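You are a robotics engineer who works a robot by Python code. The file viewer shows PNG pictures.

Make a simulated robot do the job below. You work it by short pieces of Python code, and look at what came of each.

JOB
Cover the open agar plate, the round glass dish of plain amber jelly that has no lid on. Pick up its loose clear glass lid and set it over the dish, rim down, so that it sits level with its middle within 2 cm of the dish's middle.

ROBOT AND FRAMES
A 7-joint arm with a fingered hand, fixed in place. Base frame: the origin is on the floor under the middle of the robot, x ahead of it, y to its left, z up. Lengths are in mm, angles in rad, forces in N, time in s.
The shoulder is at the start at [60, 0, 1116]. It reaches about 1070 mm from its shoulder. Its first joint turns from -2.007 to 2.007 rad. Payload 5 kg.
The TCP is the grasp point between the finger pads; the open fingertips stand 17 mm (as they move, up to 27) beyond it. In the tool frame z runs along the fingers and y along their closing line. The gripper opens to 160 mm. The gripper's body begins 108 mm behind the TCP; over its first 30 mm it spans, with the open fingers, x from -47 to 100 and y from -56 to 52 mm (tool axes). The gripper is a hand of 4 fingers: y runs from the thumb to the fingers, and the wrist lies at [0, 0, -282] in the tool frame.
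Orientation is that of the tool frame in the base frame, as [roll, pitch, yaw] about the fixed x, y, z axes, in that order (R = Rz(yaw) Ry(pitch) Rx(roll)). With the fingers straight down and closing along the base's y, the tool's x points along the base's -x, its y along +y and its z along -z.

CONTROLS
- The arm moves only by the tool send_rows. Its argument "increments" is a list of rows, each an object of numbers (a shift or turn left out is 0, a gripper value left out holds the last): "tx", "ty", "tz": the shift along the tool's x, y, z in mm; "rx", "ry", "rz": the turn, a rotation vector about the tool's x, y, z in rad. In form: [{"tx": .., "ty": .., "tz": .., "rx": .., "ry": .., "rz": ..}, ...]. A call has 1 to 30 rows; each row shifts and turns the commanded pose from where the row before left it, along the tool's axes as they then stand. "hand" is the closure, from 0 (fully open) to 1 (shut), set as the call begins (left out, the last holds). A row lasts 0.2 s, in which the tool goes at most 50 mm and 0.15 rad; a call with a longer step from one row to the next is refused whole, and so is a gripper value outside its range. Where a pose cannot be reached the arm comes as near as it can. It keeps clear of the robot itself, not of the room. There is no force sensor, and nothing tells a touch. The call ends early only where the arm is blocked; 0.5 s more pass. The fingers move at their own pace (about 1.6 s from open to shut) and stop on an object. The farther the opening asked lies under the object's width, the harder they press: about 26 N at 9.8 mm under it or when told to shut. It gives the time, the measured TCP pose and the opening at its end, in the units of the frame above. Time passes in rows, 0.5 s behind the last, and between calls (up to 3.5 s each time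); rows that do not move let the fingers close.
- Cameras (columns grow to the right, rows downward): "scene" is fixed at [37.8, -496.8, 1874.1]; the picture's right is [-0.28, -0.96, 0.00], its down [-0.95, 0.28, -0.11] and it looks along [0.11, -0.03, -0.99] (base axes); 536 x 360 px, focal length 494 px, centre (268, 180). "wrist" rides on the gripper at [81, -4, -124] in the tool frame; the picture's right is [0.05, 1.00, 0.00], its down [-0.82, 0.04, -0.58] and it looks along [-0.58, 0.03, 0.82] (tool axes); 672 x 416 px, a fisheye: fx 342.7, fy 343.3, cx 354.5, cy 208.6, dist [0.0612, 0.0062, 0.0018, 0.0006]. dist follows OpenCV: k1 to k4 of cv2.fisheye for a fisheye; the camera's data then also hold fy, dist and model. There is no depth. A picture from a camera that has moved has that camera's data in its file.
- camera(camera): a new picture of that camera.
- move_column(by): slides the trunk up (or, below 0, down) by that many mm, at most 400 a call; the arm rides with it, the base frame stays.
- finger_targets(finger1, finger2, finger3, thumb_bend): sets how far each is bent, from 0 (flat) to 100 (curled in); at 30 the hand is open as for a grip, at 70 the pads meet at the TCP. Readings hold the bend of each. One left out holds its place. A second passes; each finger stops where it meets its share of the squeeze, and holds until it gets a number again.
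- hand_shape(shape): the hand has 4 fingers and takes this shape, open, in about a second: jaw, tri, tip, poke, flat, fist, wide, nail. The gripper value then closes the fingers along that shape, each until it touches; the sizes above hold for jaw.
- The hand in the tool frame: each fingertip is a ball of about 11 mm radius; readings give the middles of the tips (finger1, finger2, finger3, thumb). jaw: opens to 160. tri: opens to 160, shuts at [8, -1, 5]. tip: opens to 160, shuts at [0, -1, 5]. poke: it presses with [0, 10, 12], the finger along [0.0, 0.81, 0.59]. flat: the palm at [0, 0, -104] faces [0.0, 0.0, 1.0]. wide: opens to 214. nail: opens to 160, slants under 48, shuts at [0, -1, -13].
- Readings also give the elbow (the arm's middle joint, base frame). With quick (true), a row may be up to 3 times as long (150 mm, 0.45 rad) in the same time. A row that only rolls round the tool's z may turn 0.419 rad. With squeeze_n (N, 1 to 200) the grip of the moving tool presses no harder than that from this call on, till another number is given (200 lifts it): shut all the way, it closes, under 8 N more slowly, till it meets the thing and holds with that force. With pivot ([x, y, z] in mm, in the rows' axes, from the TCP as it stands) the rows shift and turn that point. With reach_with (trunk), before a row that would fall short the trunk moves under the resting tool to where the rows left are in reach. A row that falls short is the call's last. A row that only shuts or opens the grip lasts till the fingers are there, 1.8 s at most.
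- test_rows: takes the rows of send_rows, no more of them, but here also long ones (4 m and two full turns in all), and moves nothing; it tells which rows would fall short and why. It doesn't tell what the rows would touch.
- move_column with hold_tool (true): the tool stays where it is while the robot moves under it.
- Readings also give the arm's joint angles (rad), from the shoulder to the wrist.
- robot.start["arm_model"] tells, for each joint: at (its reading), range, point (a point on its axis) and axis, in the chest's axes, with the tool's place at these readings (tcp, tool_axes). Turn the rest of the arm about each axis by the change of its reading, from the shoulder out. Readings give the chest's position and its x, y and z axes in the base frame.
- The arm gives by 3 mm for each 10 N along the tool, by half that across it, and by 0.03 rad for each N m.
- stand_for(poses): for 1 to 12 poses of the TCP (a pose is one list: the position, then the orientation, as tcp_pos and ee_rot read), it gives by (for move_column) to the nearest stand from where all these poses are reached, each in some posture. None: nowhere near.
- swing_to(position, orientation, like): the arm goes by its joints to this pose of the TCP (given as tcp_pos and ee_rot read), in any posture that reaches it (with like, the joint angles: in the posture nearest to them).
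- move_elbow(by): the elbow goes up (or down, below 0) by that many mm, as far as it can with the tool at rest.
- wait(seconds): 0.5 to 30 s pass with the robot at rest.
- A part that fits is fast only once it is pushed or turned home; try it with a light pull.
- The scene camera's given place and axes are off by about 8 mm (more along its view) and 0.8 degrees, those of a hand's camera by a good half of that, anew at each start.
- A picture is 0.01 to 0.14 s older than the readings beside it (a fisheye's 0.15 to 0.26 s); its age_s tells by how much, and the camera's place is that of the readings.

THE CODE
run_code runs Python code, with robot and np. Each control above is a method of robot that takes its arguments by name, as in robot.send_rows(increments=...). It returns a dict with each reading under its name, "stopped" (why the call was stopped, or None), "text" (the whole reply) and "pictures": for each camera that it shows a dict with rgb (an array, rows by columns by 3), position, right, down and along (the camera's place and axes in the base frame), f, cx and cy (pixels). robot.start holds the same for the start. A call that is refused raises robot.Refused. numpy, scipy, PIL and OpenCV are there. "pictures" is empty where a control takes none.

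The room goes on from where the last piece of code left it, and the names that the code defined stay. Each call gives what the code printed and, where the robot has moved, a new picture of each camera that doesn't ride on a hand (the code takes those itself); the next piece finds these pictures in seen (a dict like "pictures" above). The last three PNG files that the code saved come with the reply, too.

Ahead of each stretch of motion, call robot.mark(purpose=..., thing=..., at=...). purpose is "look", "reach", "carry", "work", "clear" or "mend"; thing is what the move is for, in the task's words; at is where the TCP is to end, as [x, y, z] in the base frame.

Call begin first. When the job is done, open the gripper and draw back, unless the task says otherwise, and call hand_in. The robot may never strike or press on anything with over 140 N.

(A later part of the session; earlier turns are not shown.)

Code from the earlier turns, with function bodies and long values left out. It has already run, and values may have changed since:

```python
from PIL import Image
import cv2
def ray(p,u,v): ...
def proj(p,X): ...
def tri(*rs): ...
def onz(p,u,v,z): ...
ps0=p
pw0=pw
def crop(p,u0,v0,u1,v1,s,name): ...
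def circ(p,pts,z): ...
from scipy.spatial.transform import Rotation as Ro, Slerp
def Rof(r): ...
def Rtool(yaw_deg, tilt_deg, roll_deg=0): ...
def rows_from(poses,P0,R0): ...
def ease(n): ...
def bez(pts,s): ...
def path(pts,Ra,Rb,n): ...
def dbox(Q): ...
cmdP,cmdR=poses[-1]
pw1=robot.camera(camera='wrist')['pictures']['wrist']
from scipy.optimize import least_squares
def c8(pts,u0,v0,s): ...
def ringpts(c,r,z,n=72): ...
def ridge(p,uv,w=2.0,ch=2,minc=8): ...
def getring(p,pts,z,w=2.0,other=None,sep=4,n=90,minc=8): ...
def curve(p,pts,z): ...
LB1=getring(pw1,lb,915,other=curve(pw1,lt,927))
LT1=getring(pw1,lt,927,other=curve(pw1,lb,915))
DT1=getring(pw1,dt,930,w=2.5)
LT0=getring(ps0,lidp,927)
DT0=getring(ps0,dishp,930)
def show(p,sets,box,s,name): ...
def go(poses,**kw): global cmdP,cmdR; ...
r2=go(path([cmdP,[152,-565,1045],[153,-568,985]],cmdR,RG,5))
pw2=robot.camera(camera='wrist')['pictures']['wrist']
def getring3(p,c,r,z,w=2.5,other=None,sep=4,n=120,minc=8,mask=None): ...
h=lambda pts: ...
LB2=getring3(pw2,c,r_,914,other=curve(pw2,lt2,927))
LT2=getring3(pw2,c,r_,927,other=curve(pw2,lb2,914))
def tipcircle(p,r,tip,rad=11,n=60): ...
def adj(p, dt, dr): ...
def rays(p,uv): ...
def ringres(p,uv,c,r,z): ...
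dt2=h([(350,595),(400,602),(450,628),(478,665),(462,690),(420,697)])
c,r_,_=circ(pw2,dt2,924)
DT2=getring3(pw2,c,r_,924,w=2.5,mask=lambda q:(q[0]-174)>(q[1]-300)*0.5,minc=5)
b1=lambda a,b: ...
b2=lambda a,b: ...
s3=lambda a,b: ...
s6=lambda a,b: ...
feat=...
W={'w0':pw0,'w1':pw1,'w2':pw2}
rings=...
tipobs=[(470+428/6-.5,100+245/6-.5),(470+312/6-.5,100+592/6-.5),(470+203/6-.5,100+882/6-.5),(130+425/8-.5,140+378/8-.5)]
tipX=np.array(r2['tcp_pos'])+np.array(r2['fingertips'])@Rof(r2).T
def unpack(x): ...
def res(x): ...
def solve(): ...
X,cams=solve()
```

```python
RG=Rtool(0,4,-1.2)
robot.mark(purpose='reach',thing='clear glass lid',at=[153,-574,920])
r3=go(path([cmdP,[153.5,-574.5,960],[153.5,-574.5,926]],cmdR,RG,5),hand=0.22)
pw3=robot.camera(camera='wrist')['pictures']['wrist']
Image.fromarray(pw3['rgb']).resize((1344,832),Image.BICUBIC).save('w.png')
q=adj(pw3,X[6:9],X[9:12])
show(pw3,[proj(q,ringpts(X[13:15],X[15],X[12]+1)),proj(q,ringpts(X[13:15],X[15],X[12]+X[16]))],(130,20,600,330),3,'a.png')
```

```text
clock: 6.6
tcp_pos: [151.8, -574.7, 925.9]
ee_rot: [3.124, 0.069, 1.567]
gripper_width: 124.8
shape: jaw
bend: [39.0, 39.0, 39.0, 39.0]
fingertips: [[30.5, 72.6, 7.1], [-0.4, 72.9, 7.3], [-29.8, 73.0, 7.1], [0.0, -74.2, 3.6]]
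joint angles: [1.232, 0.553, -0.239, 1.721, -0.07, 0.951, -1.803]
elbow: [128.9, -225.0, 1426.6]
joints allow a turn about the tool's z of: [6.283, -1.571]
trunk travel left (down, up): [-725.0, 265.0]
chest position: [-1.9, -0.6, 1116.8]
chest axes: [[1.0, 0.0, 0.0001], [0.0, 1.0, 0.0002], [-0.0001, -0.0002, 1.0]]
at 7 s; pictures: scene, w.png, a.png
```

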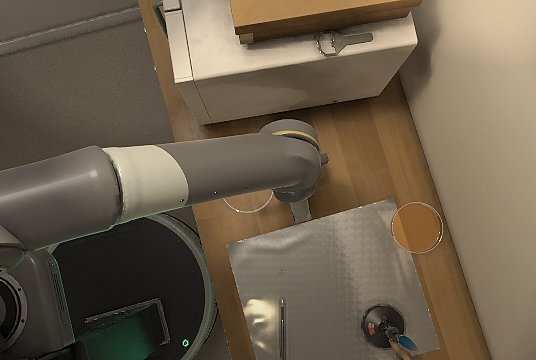

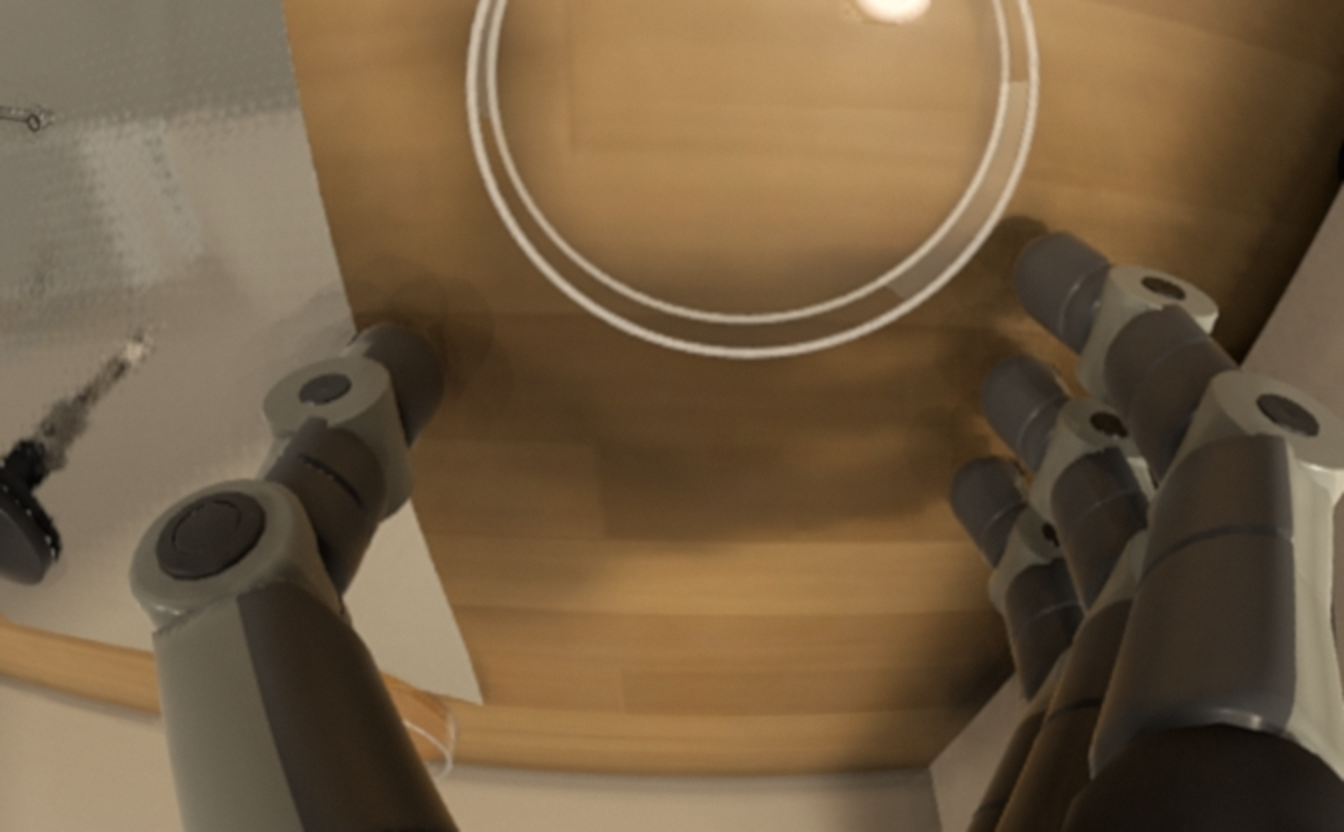

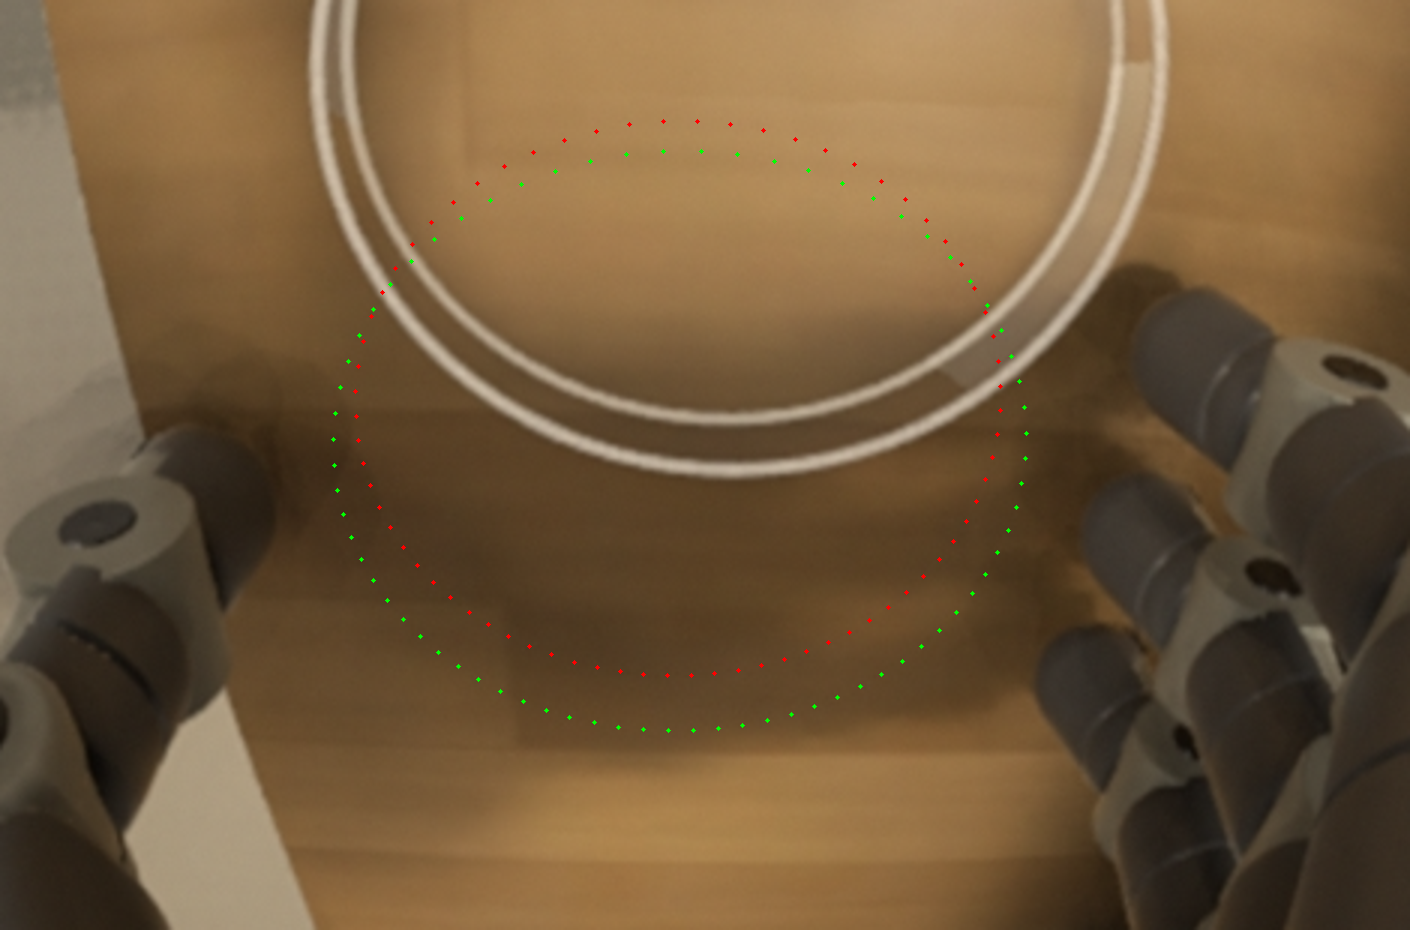

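```python
w=robot.camera(camera='wrist'); pw3b=w['pictures']['wrist']; print(w['text'][:200])
ps3=robot.camera(camera='scene')['pictures']['scene']
print('diff',np.abs(pw3b['rgb'].astype(float)-pw3['rgb']).mean())
q=adj(pw3b,X[6:9],X[9:12])
lb3=h([(493,70),(540,215),(630,292),(745,319),(860,297),(960,218),(1005,70)])
lt3=h([(473,80),(520,238),(620,322),(750,353),(880,322),(985,232),(1034,80)])
c,r_,_=circ(q,lb3,902);print(c,r_); LB3=getring3(q,c,r_,902,w=3.5)
c,r_,_=circ(q,lt3,916);print(c,r_); LT3=getring3(q,c,r_,916,w=3.5)
q0=adj(pw3,X[6:9],X[9:12]); getring3(q0,c,r_,916,w=3.5)
show(pw3b,[LB3,LT3],(200,0,560,220),4,'a.png')
Image.fromarray(ps3['rgb']).resize((1608,1080),Image.BICUBIC).save('s.png')
```

```text
taken
diff 0.9389523237179487
[ 156.7 -516. ] 52.6
ring 75 [ 156.1 -515.6] 52.7 0.04
[ 156.2 -515.9] 52.6
ring 77 [ 156.1 -515.9] 52.7 0.04
ring 77 [ 156.1 -515.9] 52.7 0.04
at 7 s; pictures: a.png, s.png
```

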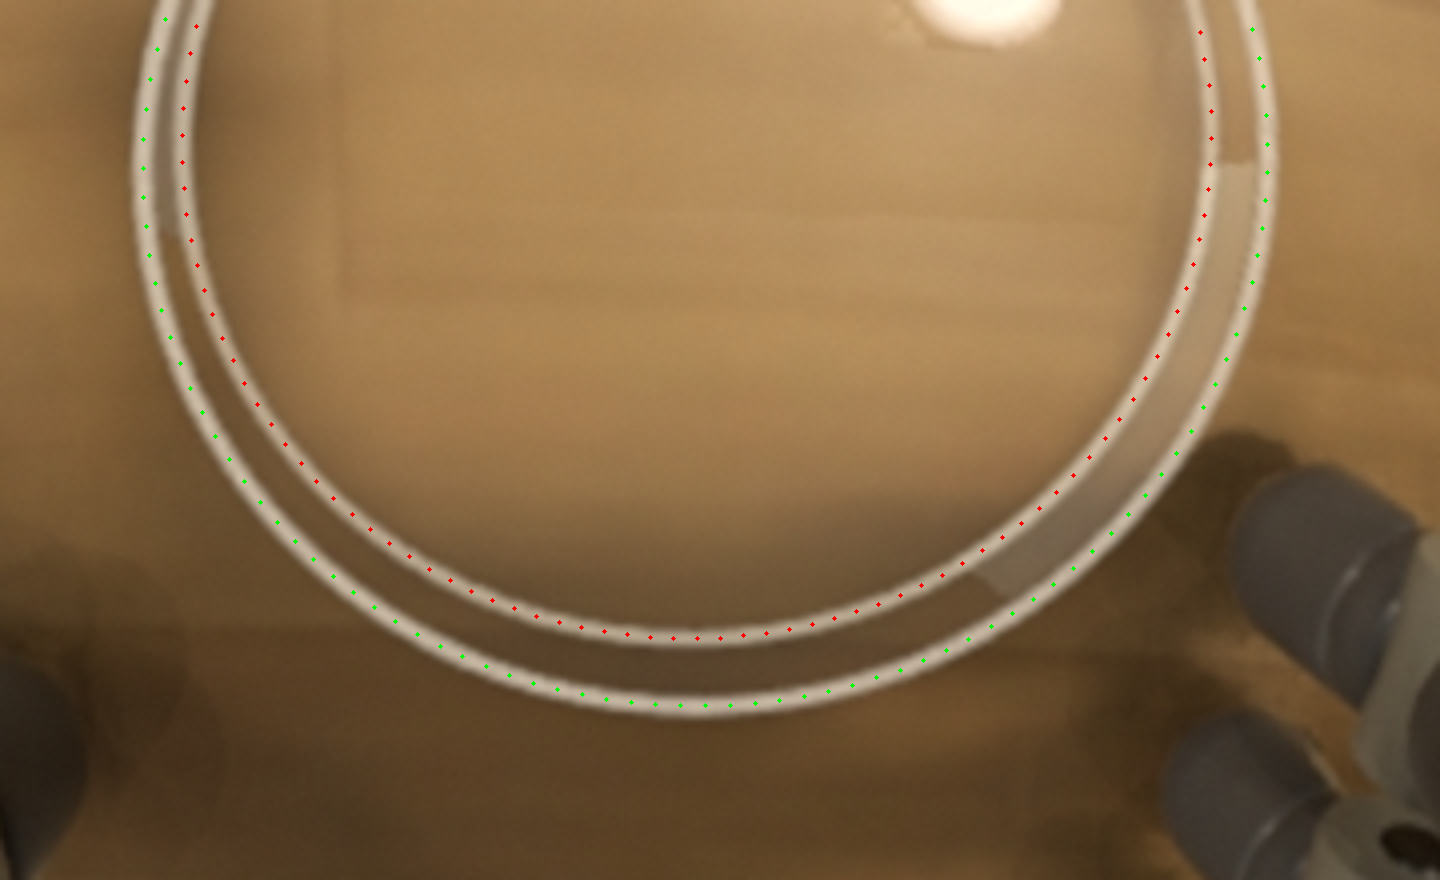

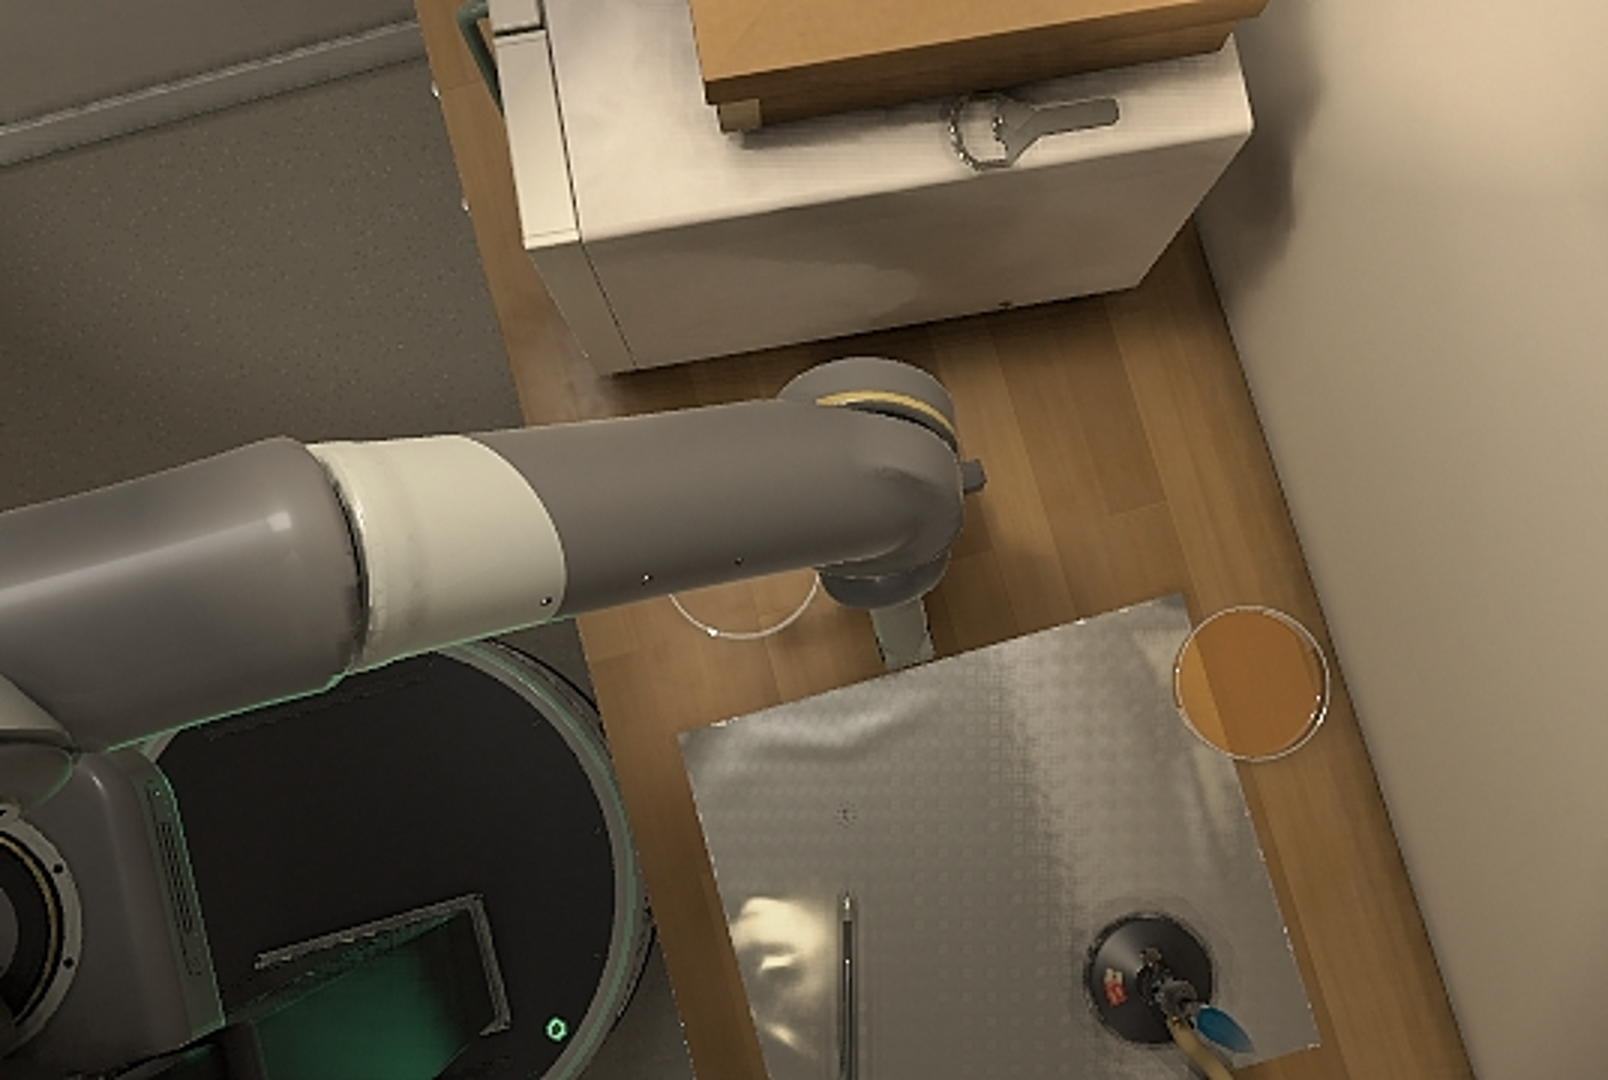

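```python
qs=adj(ps3,X[0:3],X[3:6])
show(ps3,[proj(qs,ringpts([156.1,-515.9],52.7,916)),proj(qs,ringpts(X[13:15],52.7,916))],(200,130,340,240),8,'s.png')
pts=[(a/3-.5,b/3-.5) for a,b in [(670,597),(690,620),(712,632),(745,637),(780,628),(805,605),(817,580)]]
print(circ(qs,pts,910))
print({k:v for k,v in pw3b.items() if k!='rgb'}); print(w.keys(), w.get('clock'))
q=adj(pw3b,X[6:9],X[9:12])
fp=[[57.9,-768.3,901],[120.1,-650.7,900.7],[121,-771.2,900.7],[121.4,-733.2,900.8],[119.1,-488.5,900.8],[262,-789.1,924.4]]
show(pw3b,[proj(q,fp),proj(q,ringpts([-9.2,-783.7],48.8,922))],(0,0,672,416),2,'w.png')
```

```text
(array([ 159.3, -487.1]), np.float64(52.9), np.float64(0.3))
{'position': array([ 144.8, -484.7, 1045.3]), 'right': array([0.999, 0.05 , 0.016]), 'down': array([ 0.028, -0.772,  0.635]), 'along': array([ 0.044, -0.633, -0.772]), 'f': 342.7, 'cx': 354.5, 'cy': 208.6, 'fy': 343.3, 'dist': array([0.061, 0.006, 0.002, 0.001]), 'model': 'fisheye', 'age_s': 0.206}
dict_keys(['stopped', 'text', 'taken', 'pictures']) None
at 7 s; pictures: s.png, w.png
```

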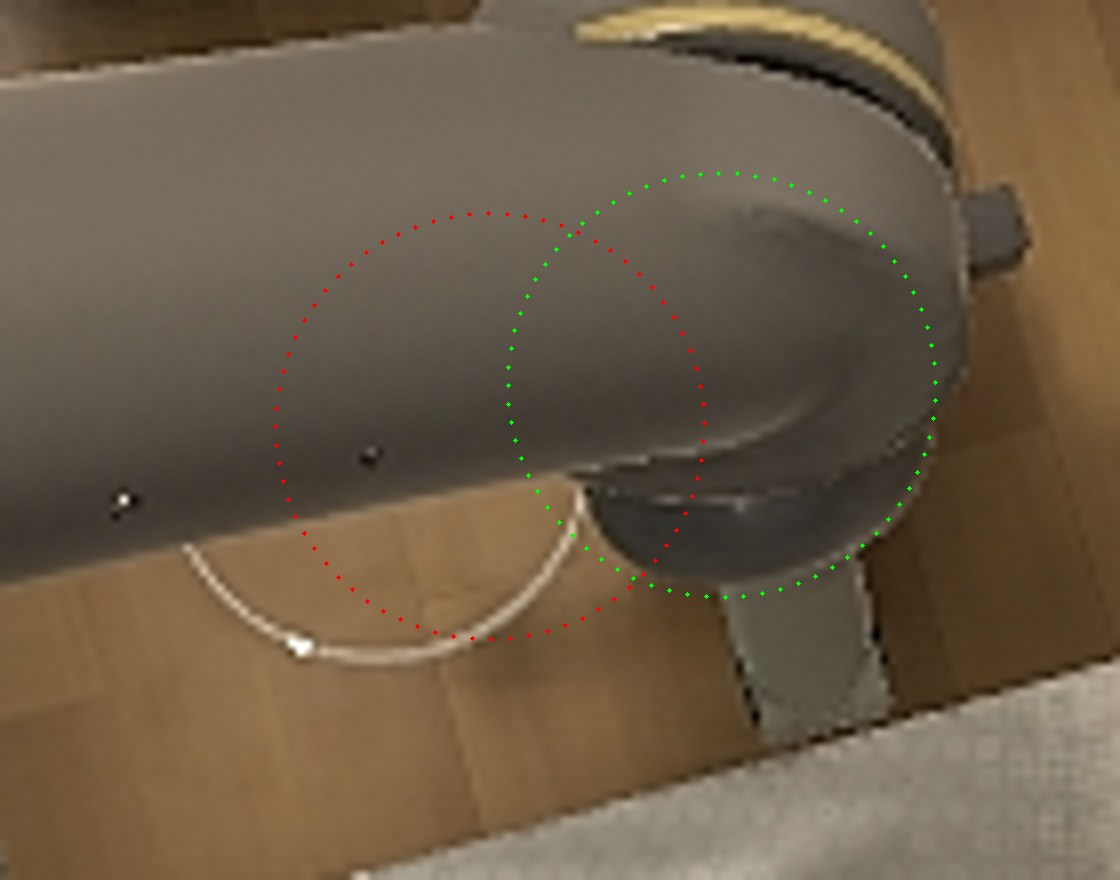

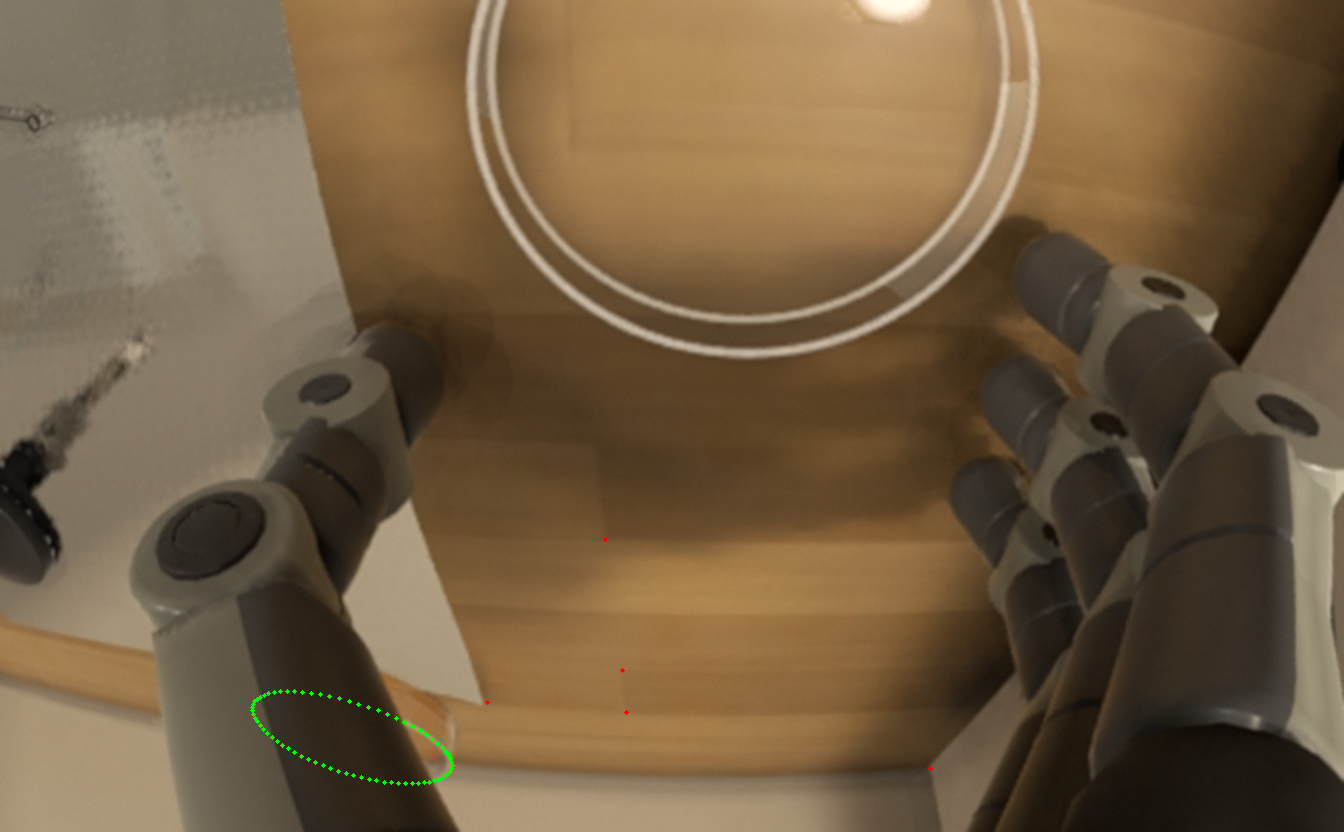

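```python
r=robot.wait(seconds=0.6); print(r['text'][:160])
pw4=robot.camera(camera='wrist')['pictures']['wrist']
ps4=robot.camera(camera='scene')['pictures']['scene']
print(pw4['age_s'],ps4['age_s'])
Image.fromarray(pw4['rgb']).resize((1344,832),Image.BICUBIC).save('w.png')
qs=adj(ps4,X[0:3],X[3:6])
show(ps4,[proj(qs,ringpts([159.3,-487.1],52.7,912))],(180,130,340,240),8,'s.png')
```

```text
clock: 7.2
tcp_pos: [152.0, -574.8, 926.3]
ee_rot: [3.124, 0.072, 1.569]
gripper_width: 125.7
shape: jaw
bend: [39.0, 39.0, 39.0, 39.0]
fingertips: [[30.5, 72.6
0.206 0.031
at 7 s; pictures: scene, w.png, s.png
```

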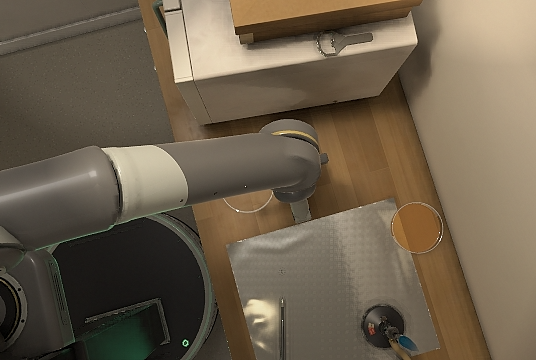

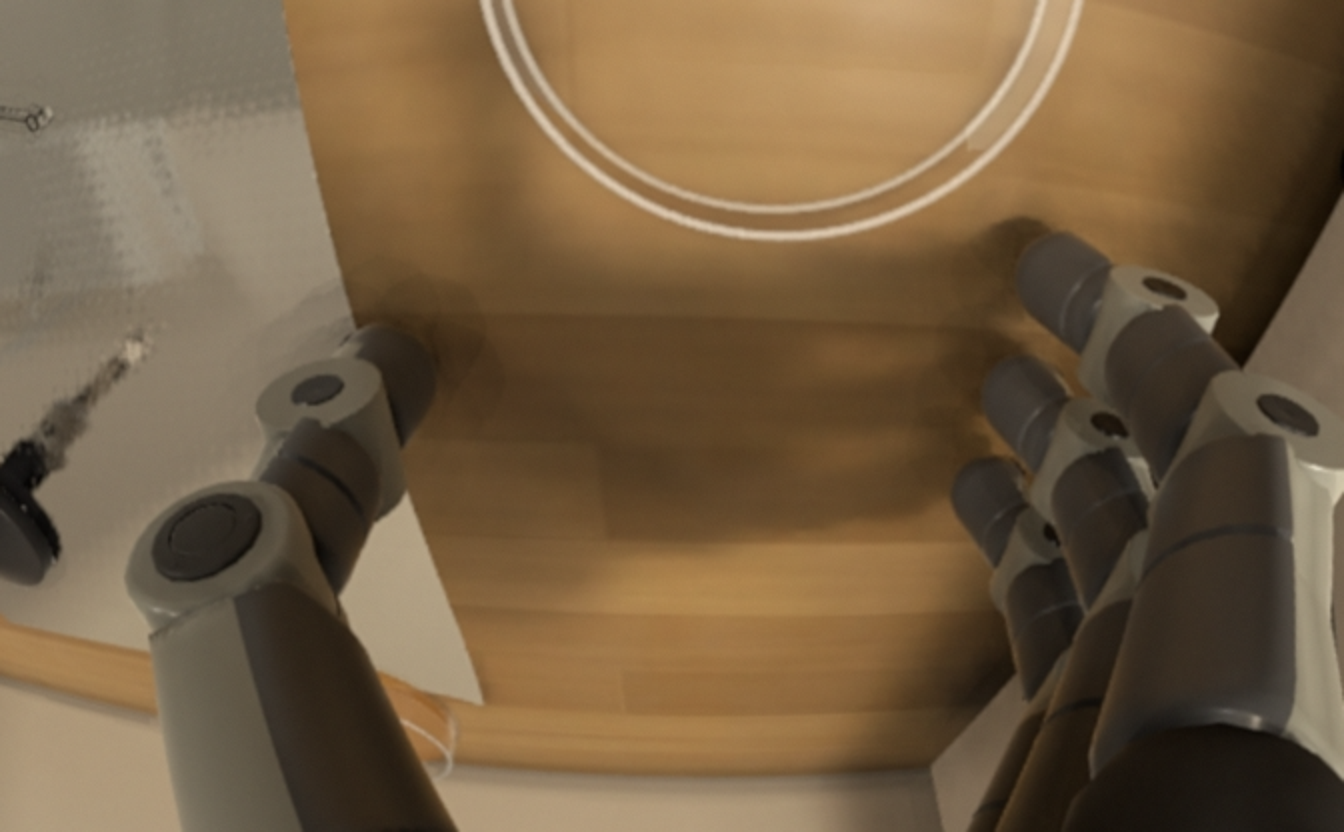

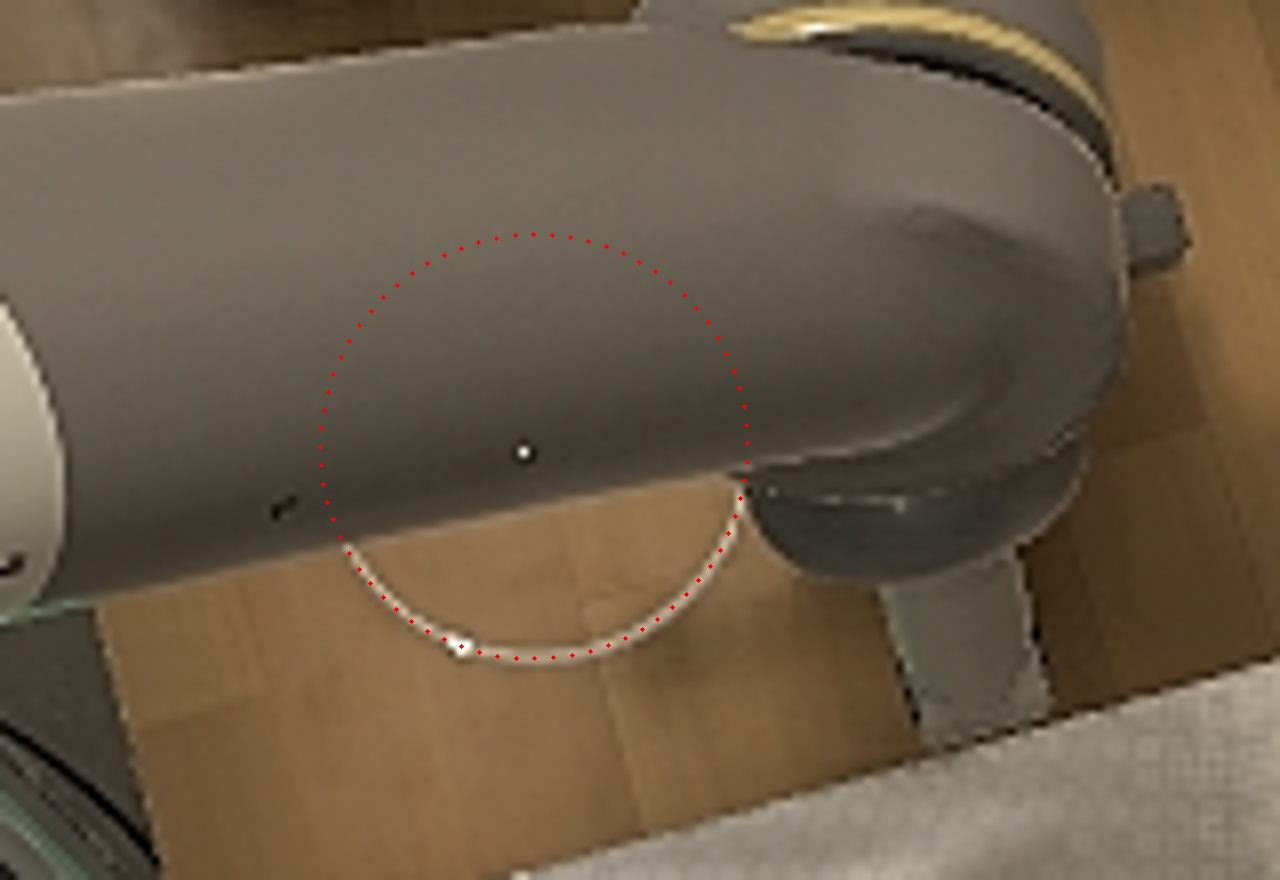

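```python
q=adj(pw4,X[6:9],X[9:12])
LB4=getring3(q,[159.3,-487.1],52.7,902,w=4); LT4=getring3(q,[159.3,-487.1],52.7,916,w=4)
cl,rl,_=circ(q,LT4,916)
assert np.linalg.norm(cl-[159.3,-487.1])<3
tgt=np.array([cl[0]+1.0+1.6,cl[1]-0.3,921.0])
print(tgt)
robot.mark(purpose='mend',thing='clear glass lid',at=[float(v) for v in tgt])
r5=go(path([cmdP,[tgt[0],-545,938],[tgt[0],tgt[1],936],tgt],cmdR,RG,6)+[(tgt,RG)])
pw5=robot.camera(camera='wrist')['pictures']['wrist']
q=adj(pw5,X[6:9],X[9:12])
LB5=getring3(q,cl,52.7,902,w=3.5,other=proj(q,ringpts(cl,52.7,916,720)),sep=5); LT5=getring3(q,cl,52.7,916,w=3.5,other=proj(q,ringpts(cl,52.7,902,720)),sep=5)
print(np.array(r5['tcp_pos'])+np.array(r5['fingertips'])@Rof(r5).T)
Image.fromarray(pw5['rgb']).resize((1344,832),Image.BICUBIC).save('w.png')
```

```text
ring 55 [ 160.1 -487.2] 53.1 0.04
ring 56 [ 160.2 -487.3] 53.0 0.03
[ 162.8 -487.6  921. ]
clock: 8.6
tcp_pos: [161.9, -487.0, 921.5]
ee_rot: [3.122, 0.074, 1.566]
gripper_width: 125.7
shape: jaw
bend: [39.0, 39.0, 39.0, 39.0]
fingertips: [[30.5, 72.6, 7.1], [-0.4, 72.9, 7.3], [-29.8, 73.0, 7.1], [0.3, -74.9, 4.5]]
joint angles: [1.152, 0.386, -0.248, 2.012, -0.056, 0.798, -1.698]
elbow: [125.5, -170.1, 1459.6]
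joints allow a turn about the tool's z of: [6.283, -1.745]
trunk travel left (down, up): [-725.0, 265.0]
chest position: [-1.7, -0.6, 1116.8]
chest axes: [[1.0, 0.0, -0.0001], [0.0, 1.0, 0.0002], [0.0001, -0.0002, 1.0]]
ring 98 [ 160.8 -485.7] 52.1 0.09
ring 98 [ 160.9 -486.4] 52.1 0.09
[[ 234.768 -457.352  913.584]
 [ 234.924 -488.183  915.675]
 [ 234.88  -517.488  918.05 ]
 [  87.103 -486.783  915.528]]
at 9 s; pictures: scene, w.png
```

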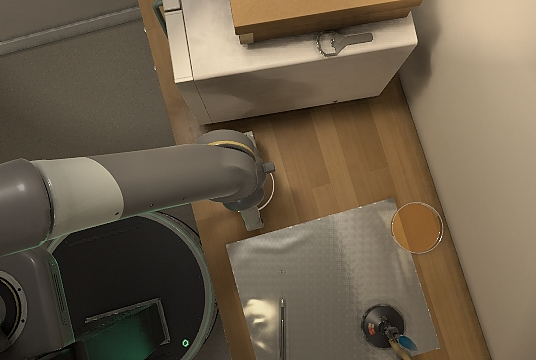

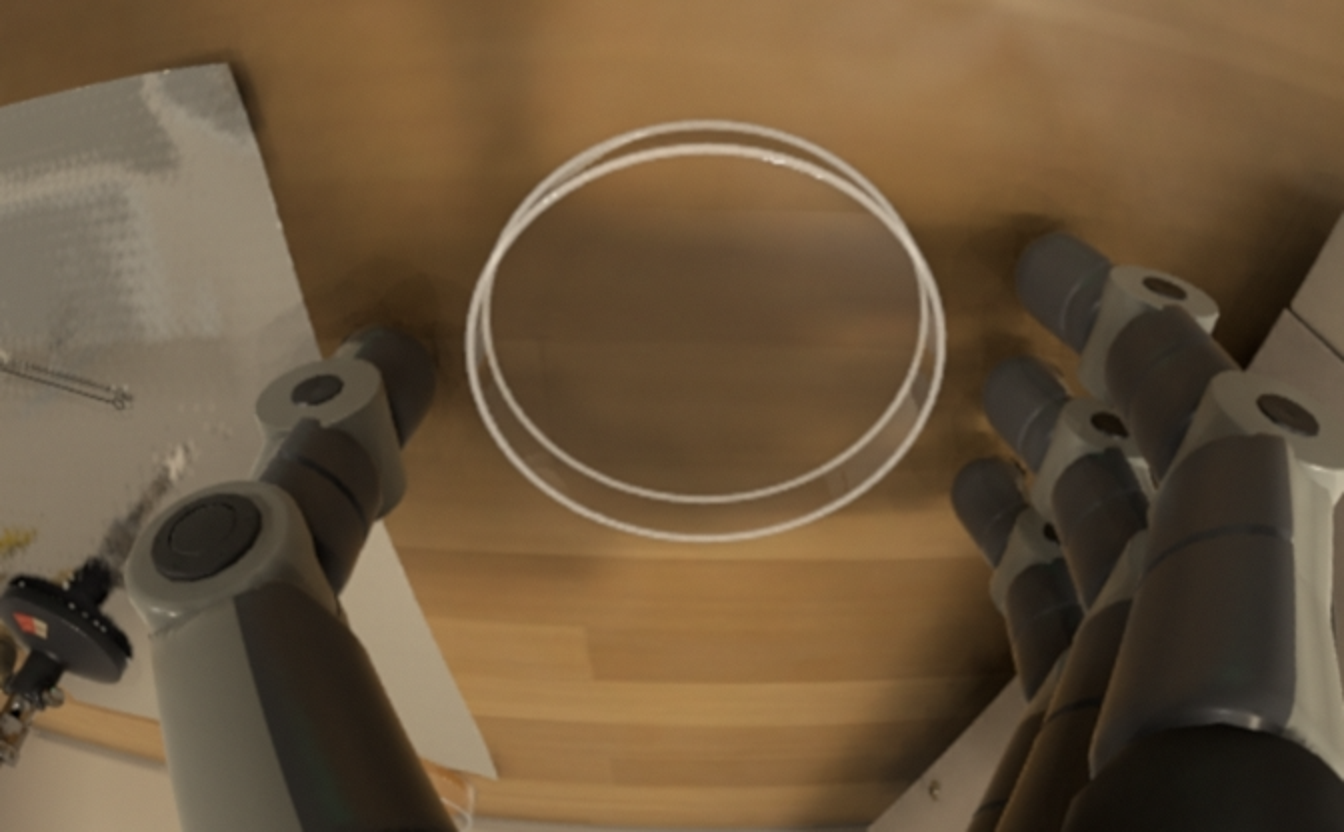

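```python
tgt=cmdP+np.array([0,0.5,-1.8])
robot.mark(purpose='reach',thing='clear glass lid',at=[float(v) for v in tgt])
r6=go([(tgt,RG)]*5,hand=1.0,squeeze_n=12)
pw6=robot.camera(camera='wrist')['pictures']['wrist']
print(np.array(r6['tcp_pos'])+np.array(r6['fingertips'])@Rof(r6).T)
Image.fromarray(pw6['rgb']).resize((1344,832),Image.BICUBIC).save('w.png')
a=pw5['rgb'][50:285,220:490].astype(float)
a=np.clip((a-np.array([85,60,35]))*2.8,0,255).astype(np.uint8)
Image.fromarray(a).resize((1350,1175),Image.BICUBIC).save('b.png')
```

```text
clock: 10.1
tcp_pos: [161.5, -487.5, 920.1]
ee_rot: [3.123, 0.069, 1.567]
gripper_width: 100.7
shape: jaw
bend: [46.0, 45.0, 47.0, 44.0]
fingertips: [[30.5, 59.2, 5.3], [0.1, 61.1, 5.9], [-29.6, 55.9, 5.8], [0.7, -67.8, 3.8]]
joint angles: [1.155, 0.391, -0.244, 2.011, -0.052, 0.796, -1.7]
elbow: [125.0, -171.3, 1458.1]
joints allow a turn about the tool's z of: [6.283, -1.745]
trunk travel left (down, up): [-725.0, 265.0]
chest position: [-1.7, -0.5, 1116.8]
chest axes: [[1.0, 0.0, 0.0], [0.0, 1.0, 0.0001], [0.0, -0.0001, 1.0]]
[[ 220.902 -457.587  913.809]
 [ 222.698 -487.961  915.341]
 [ 217.384 -517.57   917.392]
 [  93.784 -486.893  915.004]]
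at 10 s; pictures: scene, w.png, b.png
```

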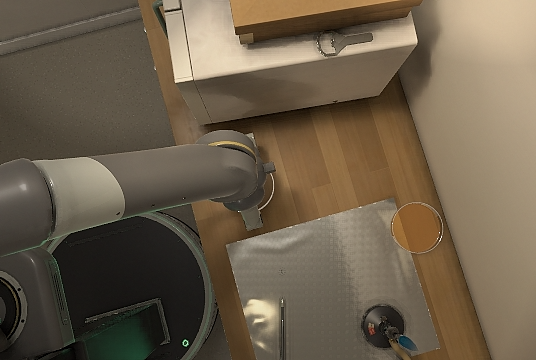

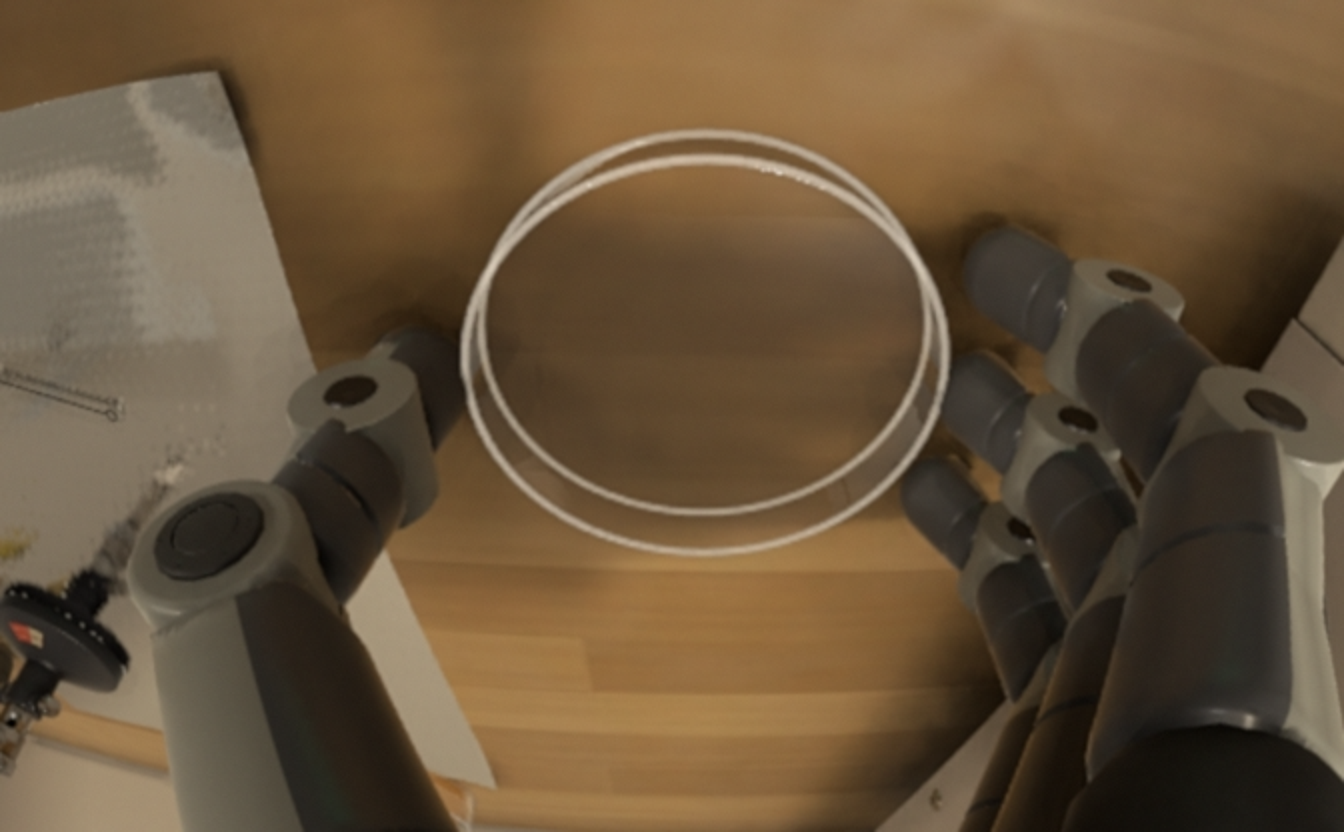

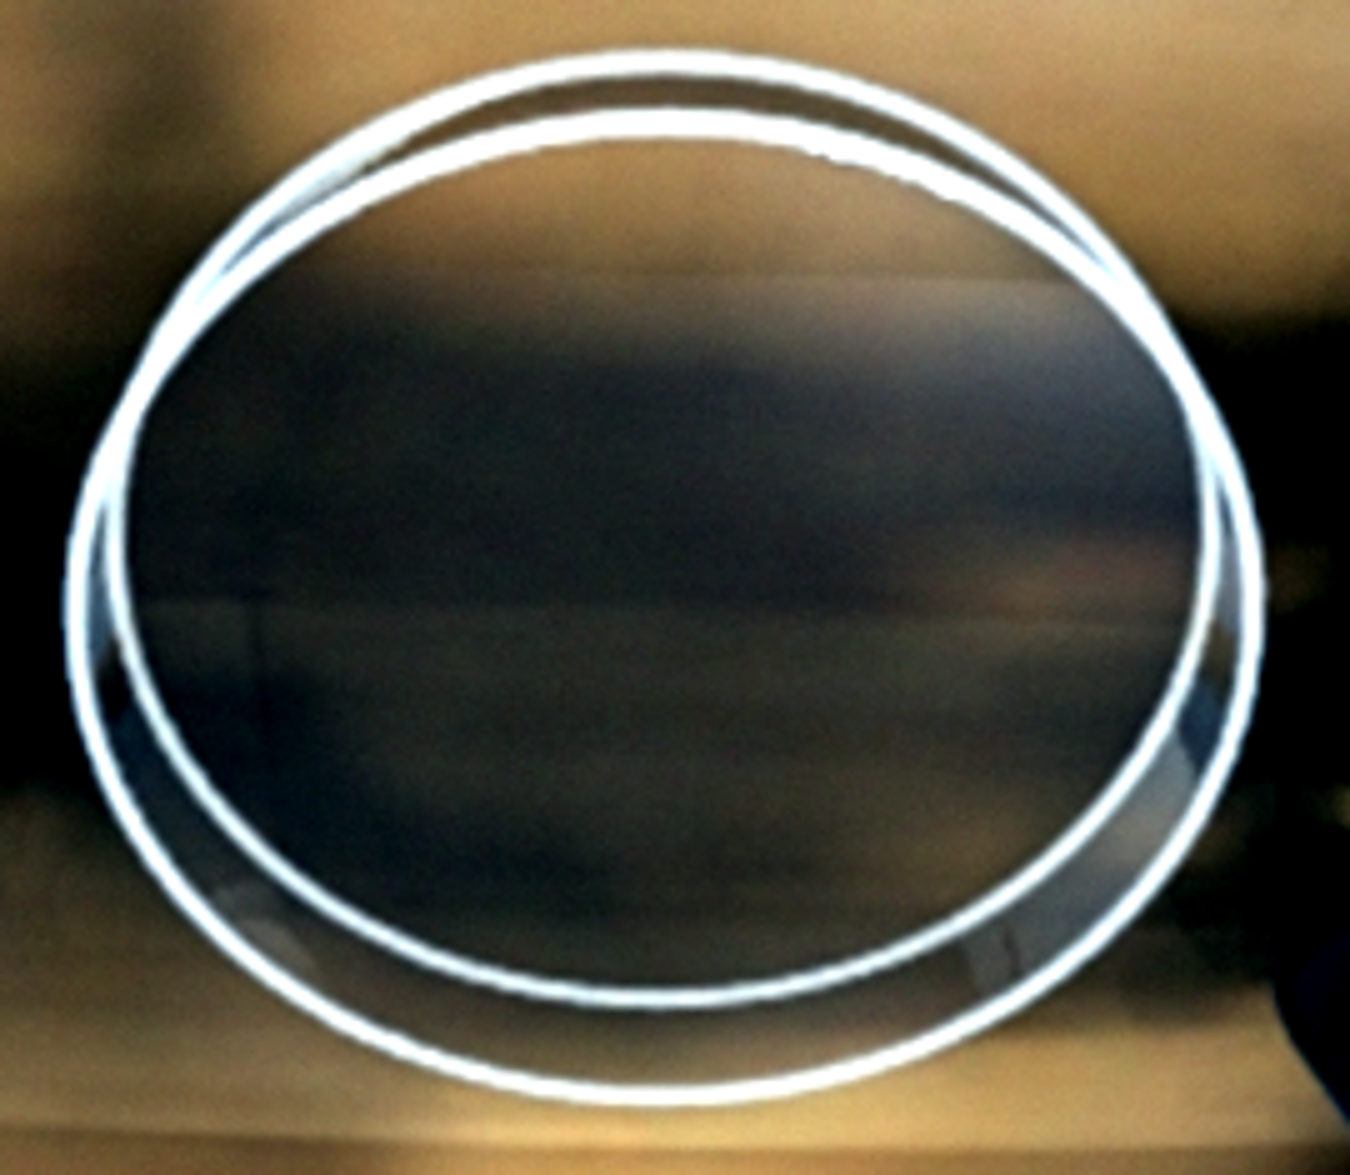

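```python
robot.mark(purpose='carry',thing='clear glass lid',at=[-7,-784,927])
base=cmdP.copy()
r7=go([(base+[0,0,z],RG) for z in (0.5,3,8,14)])
pw7=robot.camera(camera='wrist')['pictures']['wrist']
Image.fromarray(pw7['rgb']).resize((1344,832),Image.BICUBIC).save('w.png')
def lidfit(p,init,nrm=(0,0),w=3.5,verbose=True,mask=None):
    # free pose of the lid (middle of its upper ring, lean) with known size
    x=np.r_[init,nrm].astype(float)
    def rg(x,k,n=120):
        Rl=Ro.from_rotvec([x[3],x[4],0]).as_matrix()
        return x[:3]+ringpts([0,0],LR,-LH*k,n)@Rl.T
    for it in range(4):
        obs=[]
        for k in (0,1):
            o,_=ridge(p,proj(p,rg(x,k)),w if it<2 else 2.5)
            oth=proj(p,rg(x,1-k,720))
            o=o[np.array([np.linalg.norm(oth-q,axis=1).min()>6 for q in o])]
            if mask is not None: o=o[np.array([mask(q) for q in o])]
            obs.append(o)
        def f(x):
            out=[]
            for k in (0,1):
                uv=proj(p,rg(x,k,720));T=np.roll(uv,-1,0)-np.roll(uv,1,0);T/=np.linalg.norm(T,axis=1)[:,None]
                j=np.linalg.norm(obs[k][:,None]-uv[None],axis=2).argmin(1);e=obs[k]-uv[j]
                out.append(e[:,0]*T[j,1]-e[:,1]*T[j,0])
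            return np.concatenate(out)
        s=least_squares(f,x,loss='soft_l1',f_scale=.3,x_scale=[1,1,1,.01,.01]);x=s.x
    if verbose: print('lid top middle',x[:3].round(1),'lean deg',np.degrees(x[3:]).round(2),'n',[len(o) for o in obs],'rms',np.std(s.fun).round(2))
    return x,obs
LR,LH=52.6,14.0
A=lambda p:adj(p,X[6:9],X[9:12])
x5,_=lidfit(A(pw5),[160.9,-486.4,915])
x6,_=lidfit(A(pw6),[159.5,-487.5,915],w=5)
x7,o7=lidfit(A(pw7),x6[:3]+(pw7['position']-pw6['position']),w=5)
show(pw7,o7,(190,40,530,310),4,'a.png')
```

```text
clock: 11.4
tcp_pos: [162.5, -487.3, 933.5]
ee_rot: [3.123, 0.071, 1.569]
gripper_width: 89.8
shape: jaw
bend: [49.0, 45.0, 52.0, 47.0]
fingertips: [[29.5, 52.9, 6.2], [0.1, 61.1, 5.9], [-29.6, 48.0, 5.6], [-0.1, -62.5, 4.1]]
joint angles: [1.148, 0.365, -0.251, 2.002, -0.075, 0.833, -1.702]
elbow: [123.0, -163.5, 1464.8]
joints allow a turn about the tool's z of: [6.283, -1.745]
trunk travel left (down, up): [-725.0, 265.0]
chest position: [-1.8, -0.6, 1116.7]
chest axes: [[1.0, 0.0, 0.0], [0.0, 1.0, 0.0002], [0.0, -0.0002, 1.0]]
lid top middle [ 160.9 -486.8  915.3] lean deg [0.63 0.09] n [98, 96] rms 0.45
lid top middle [ 159.6 -487.5  916.7] lean deg [0.43 0.05] n [98, 96] rms 0.47
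lid top middle [ 162.1 -487.4  929.4] lean deg [-3.11  0.81] n [13, 44] rms 0.75
at 11 s; pictures: scene, w.png, a.png
```

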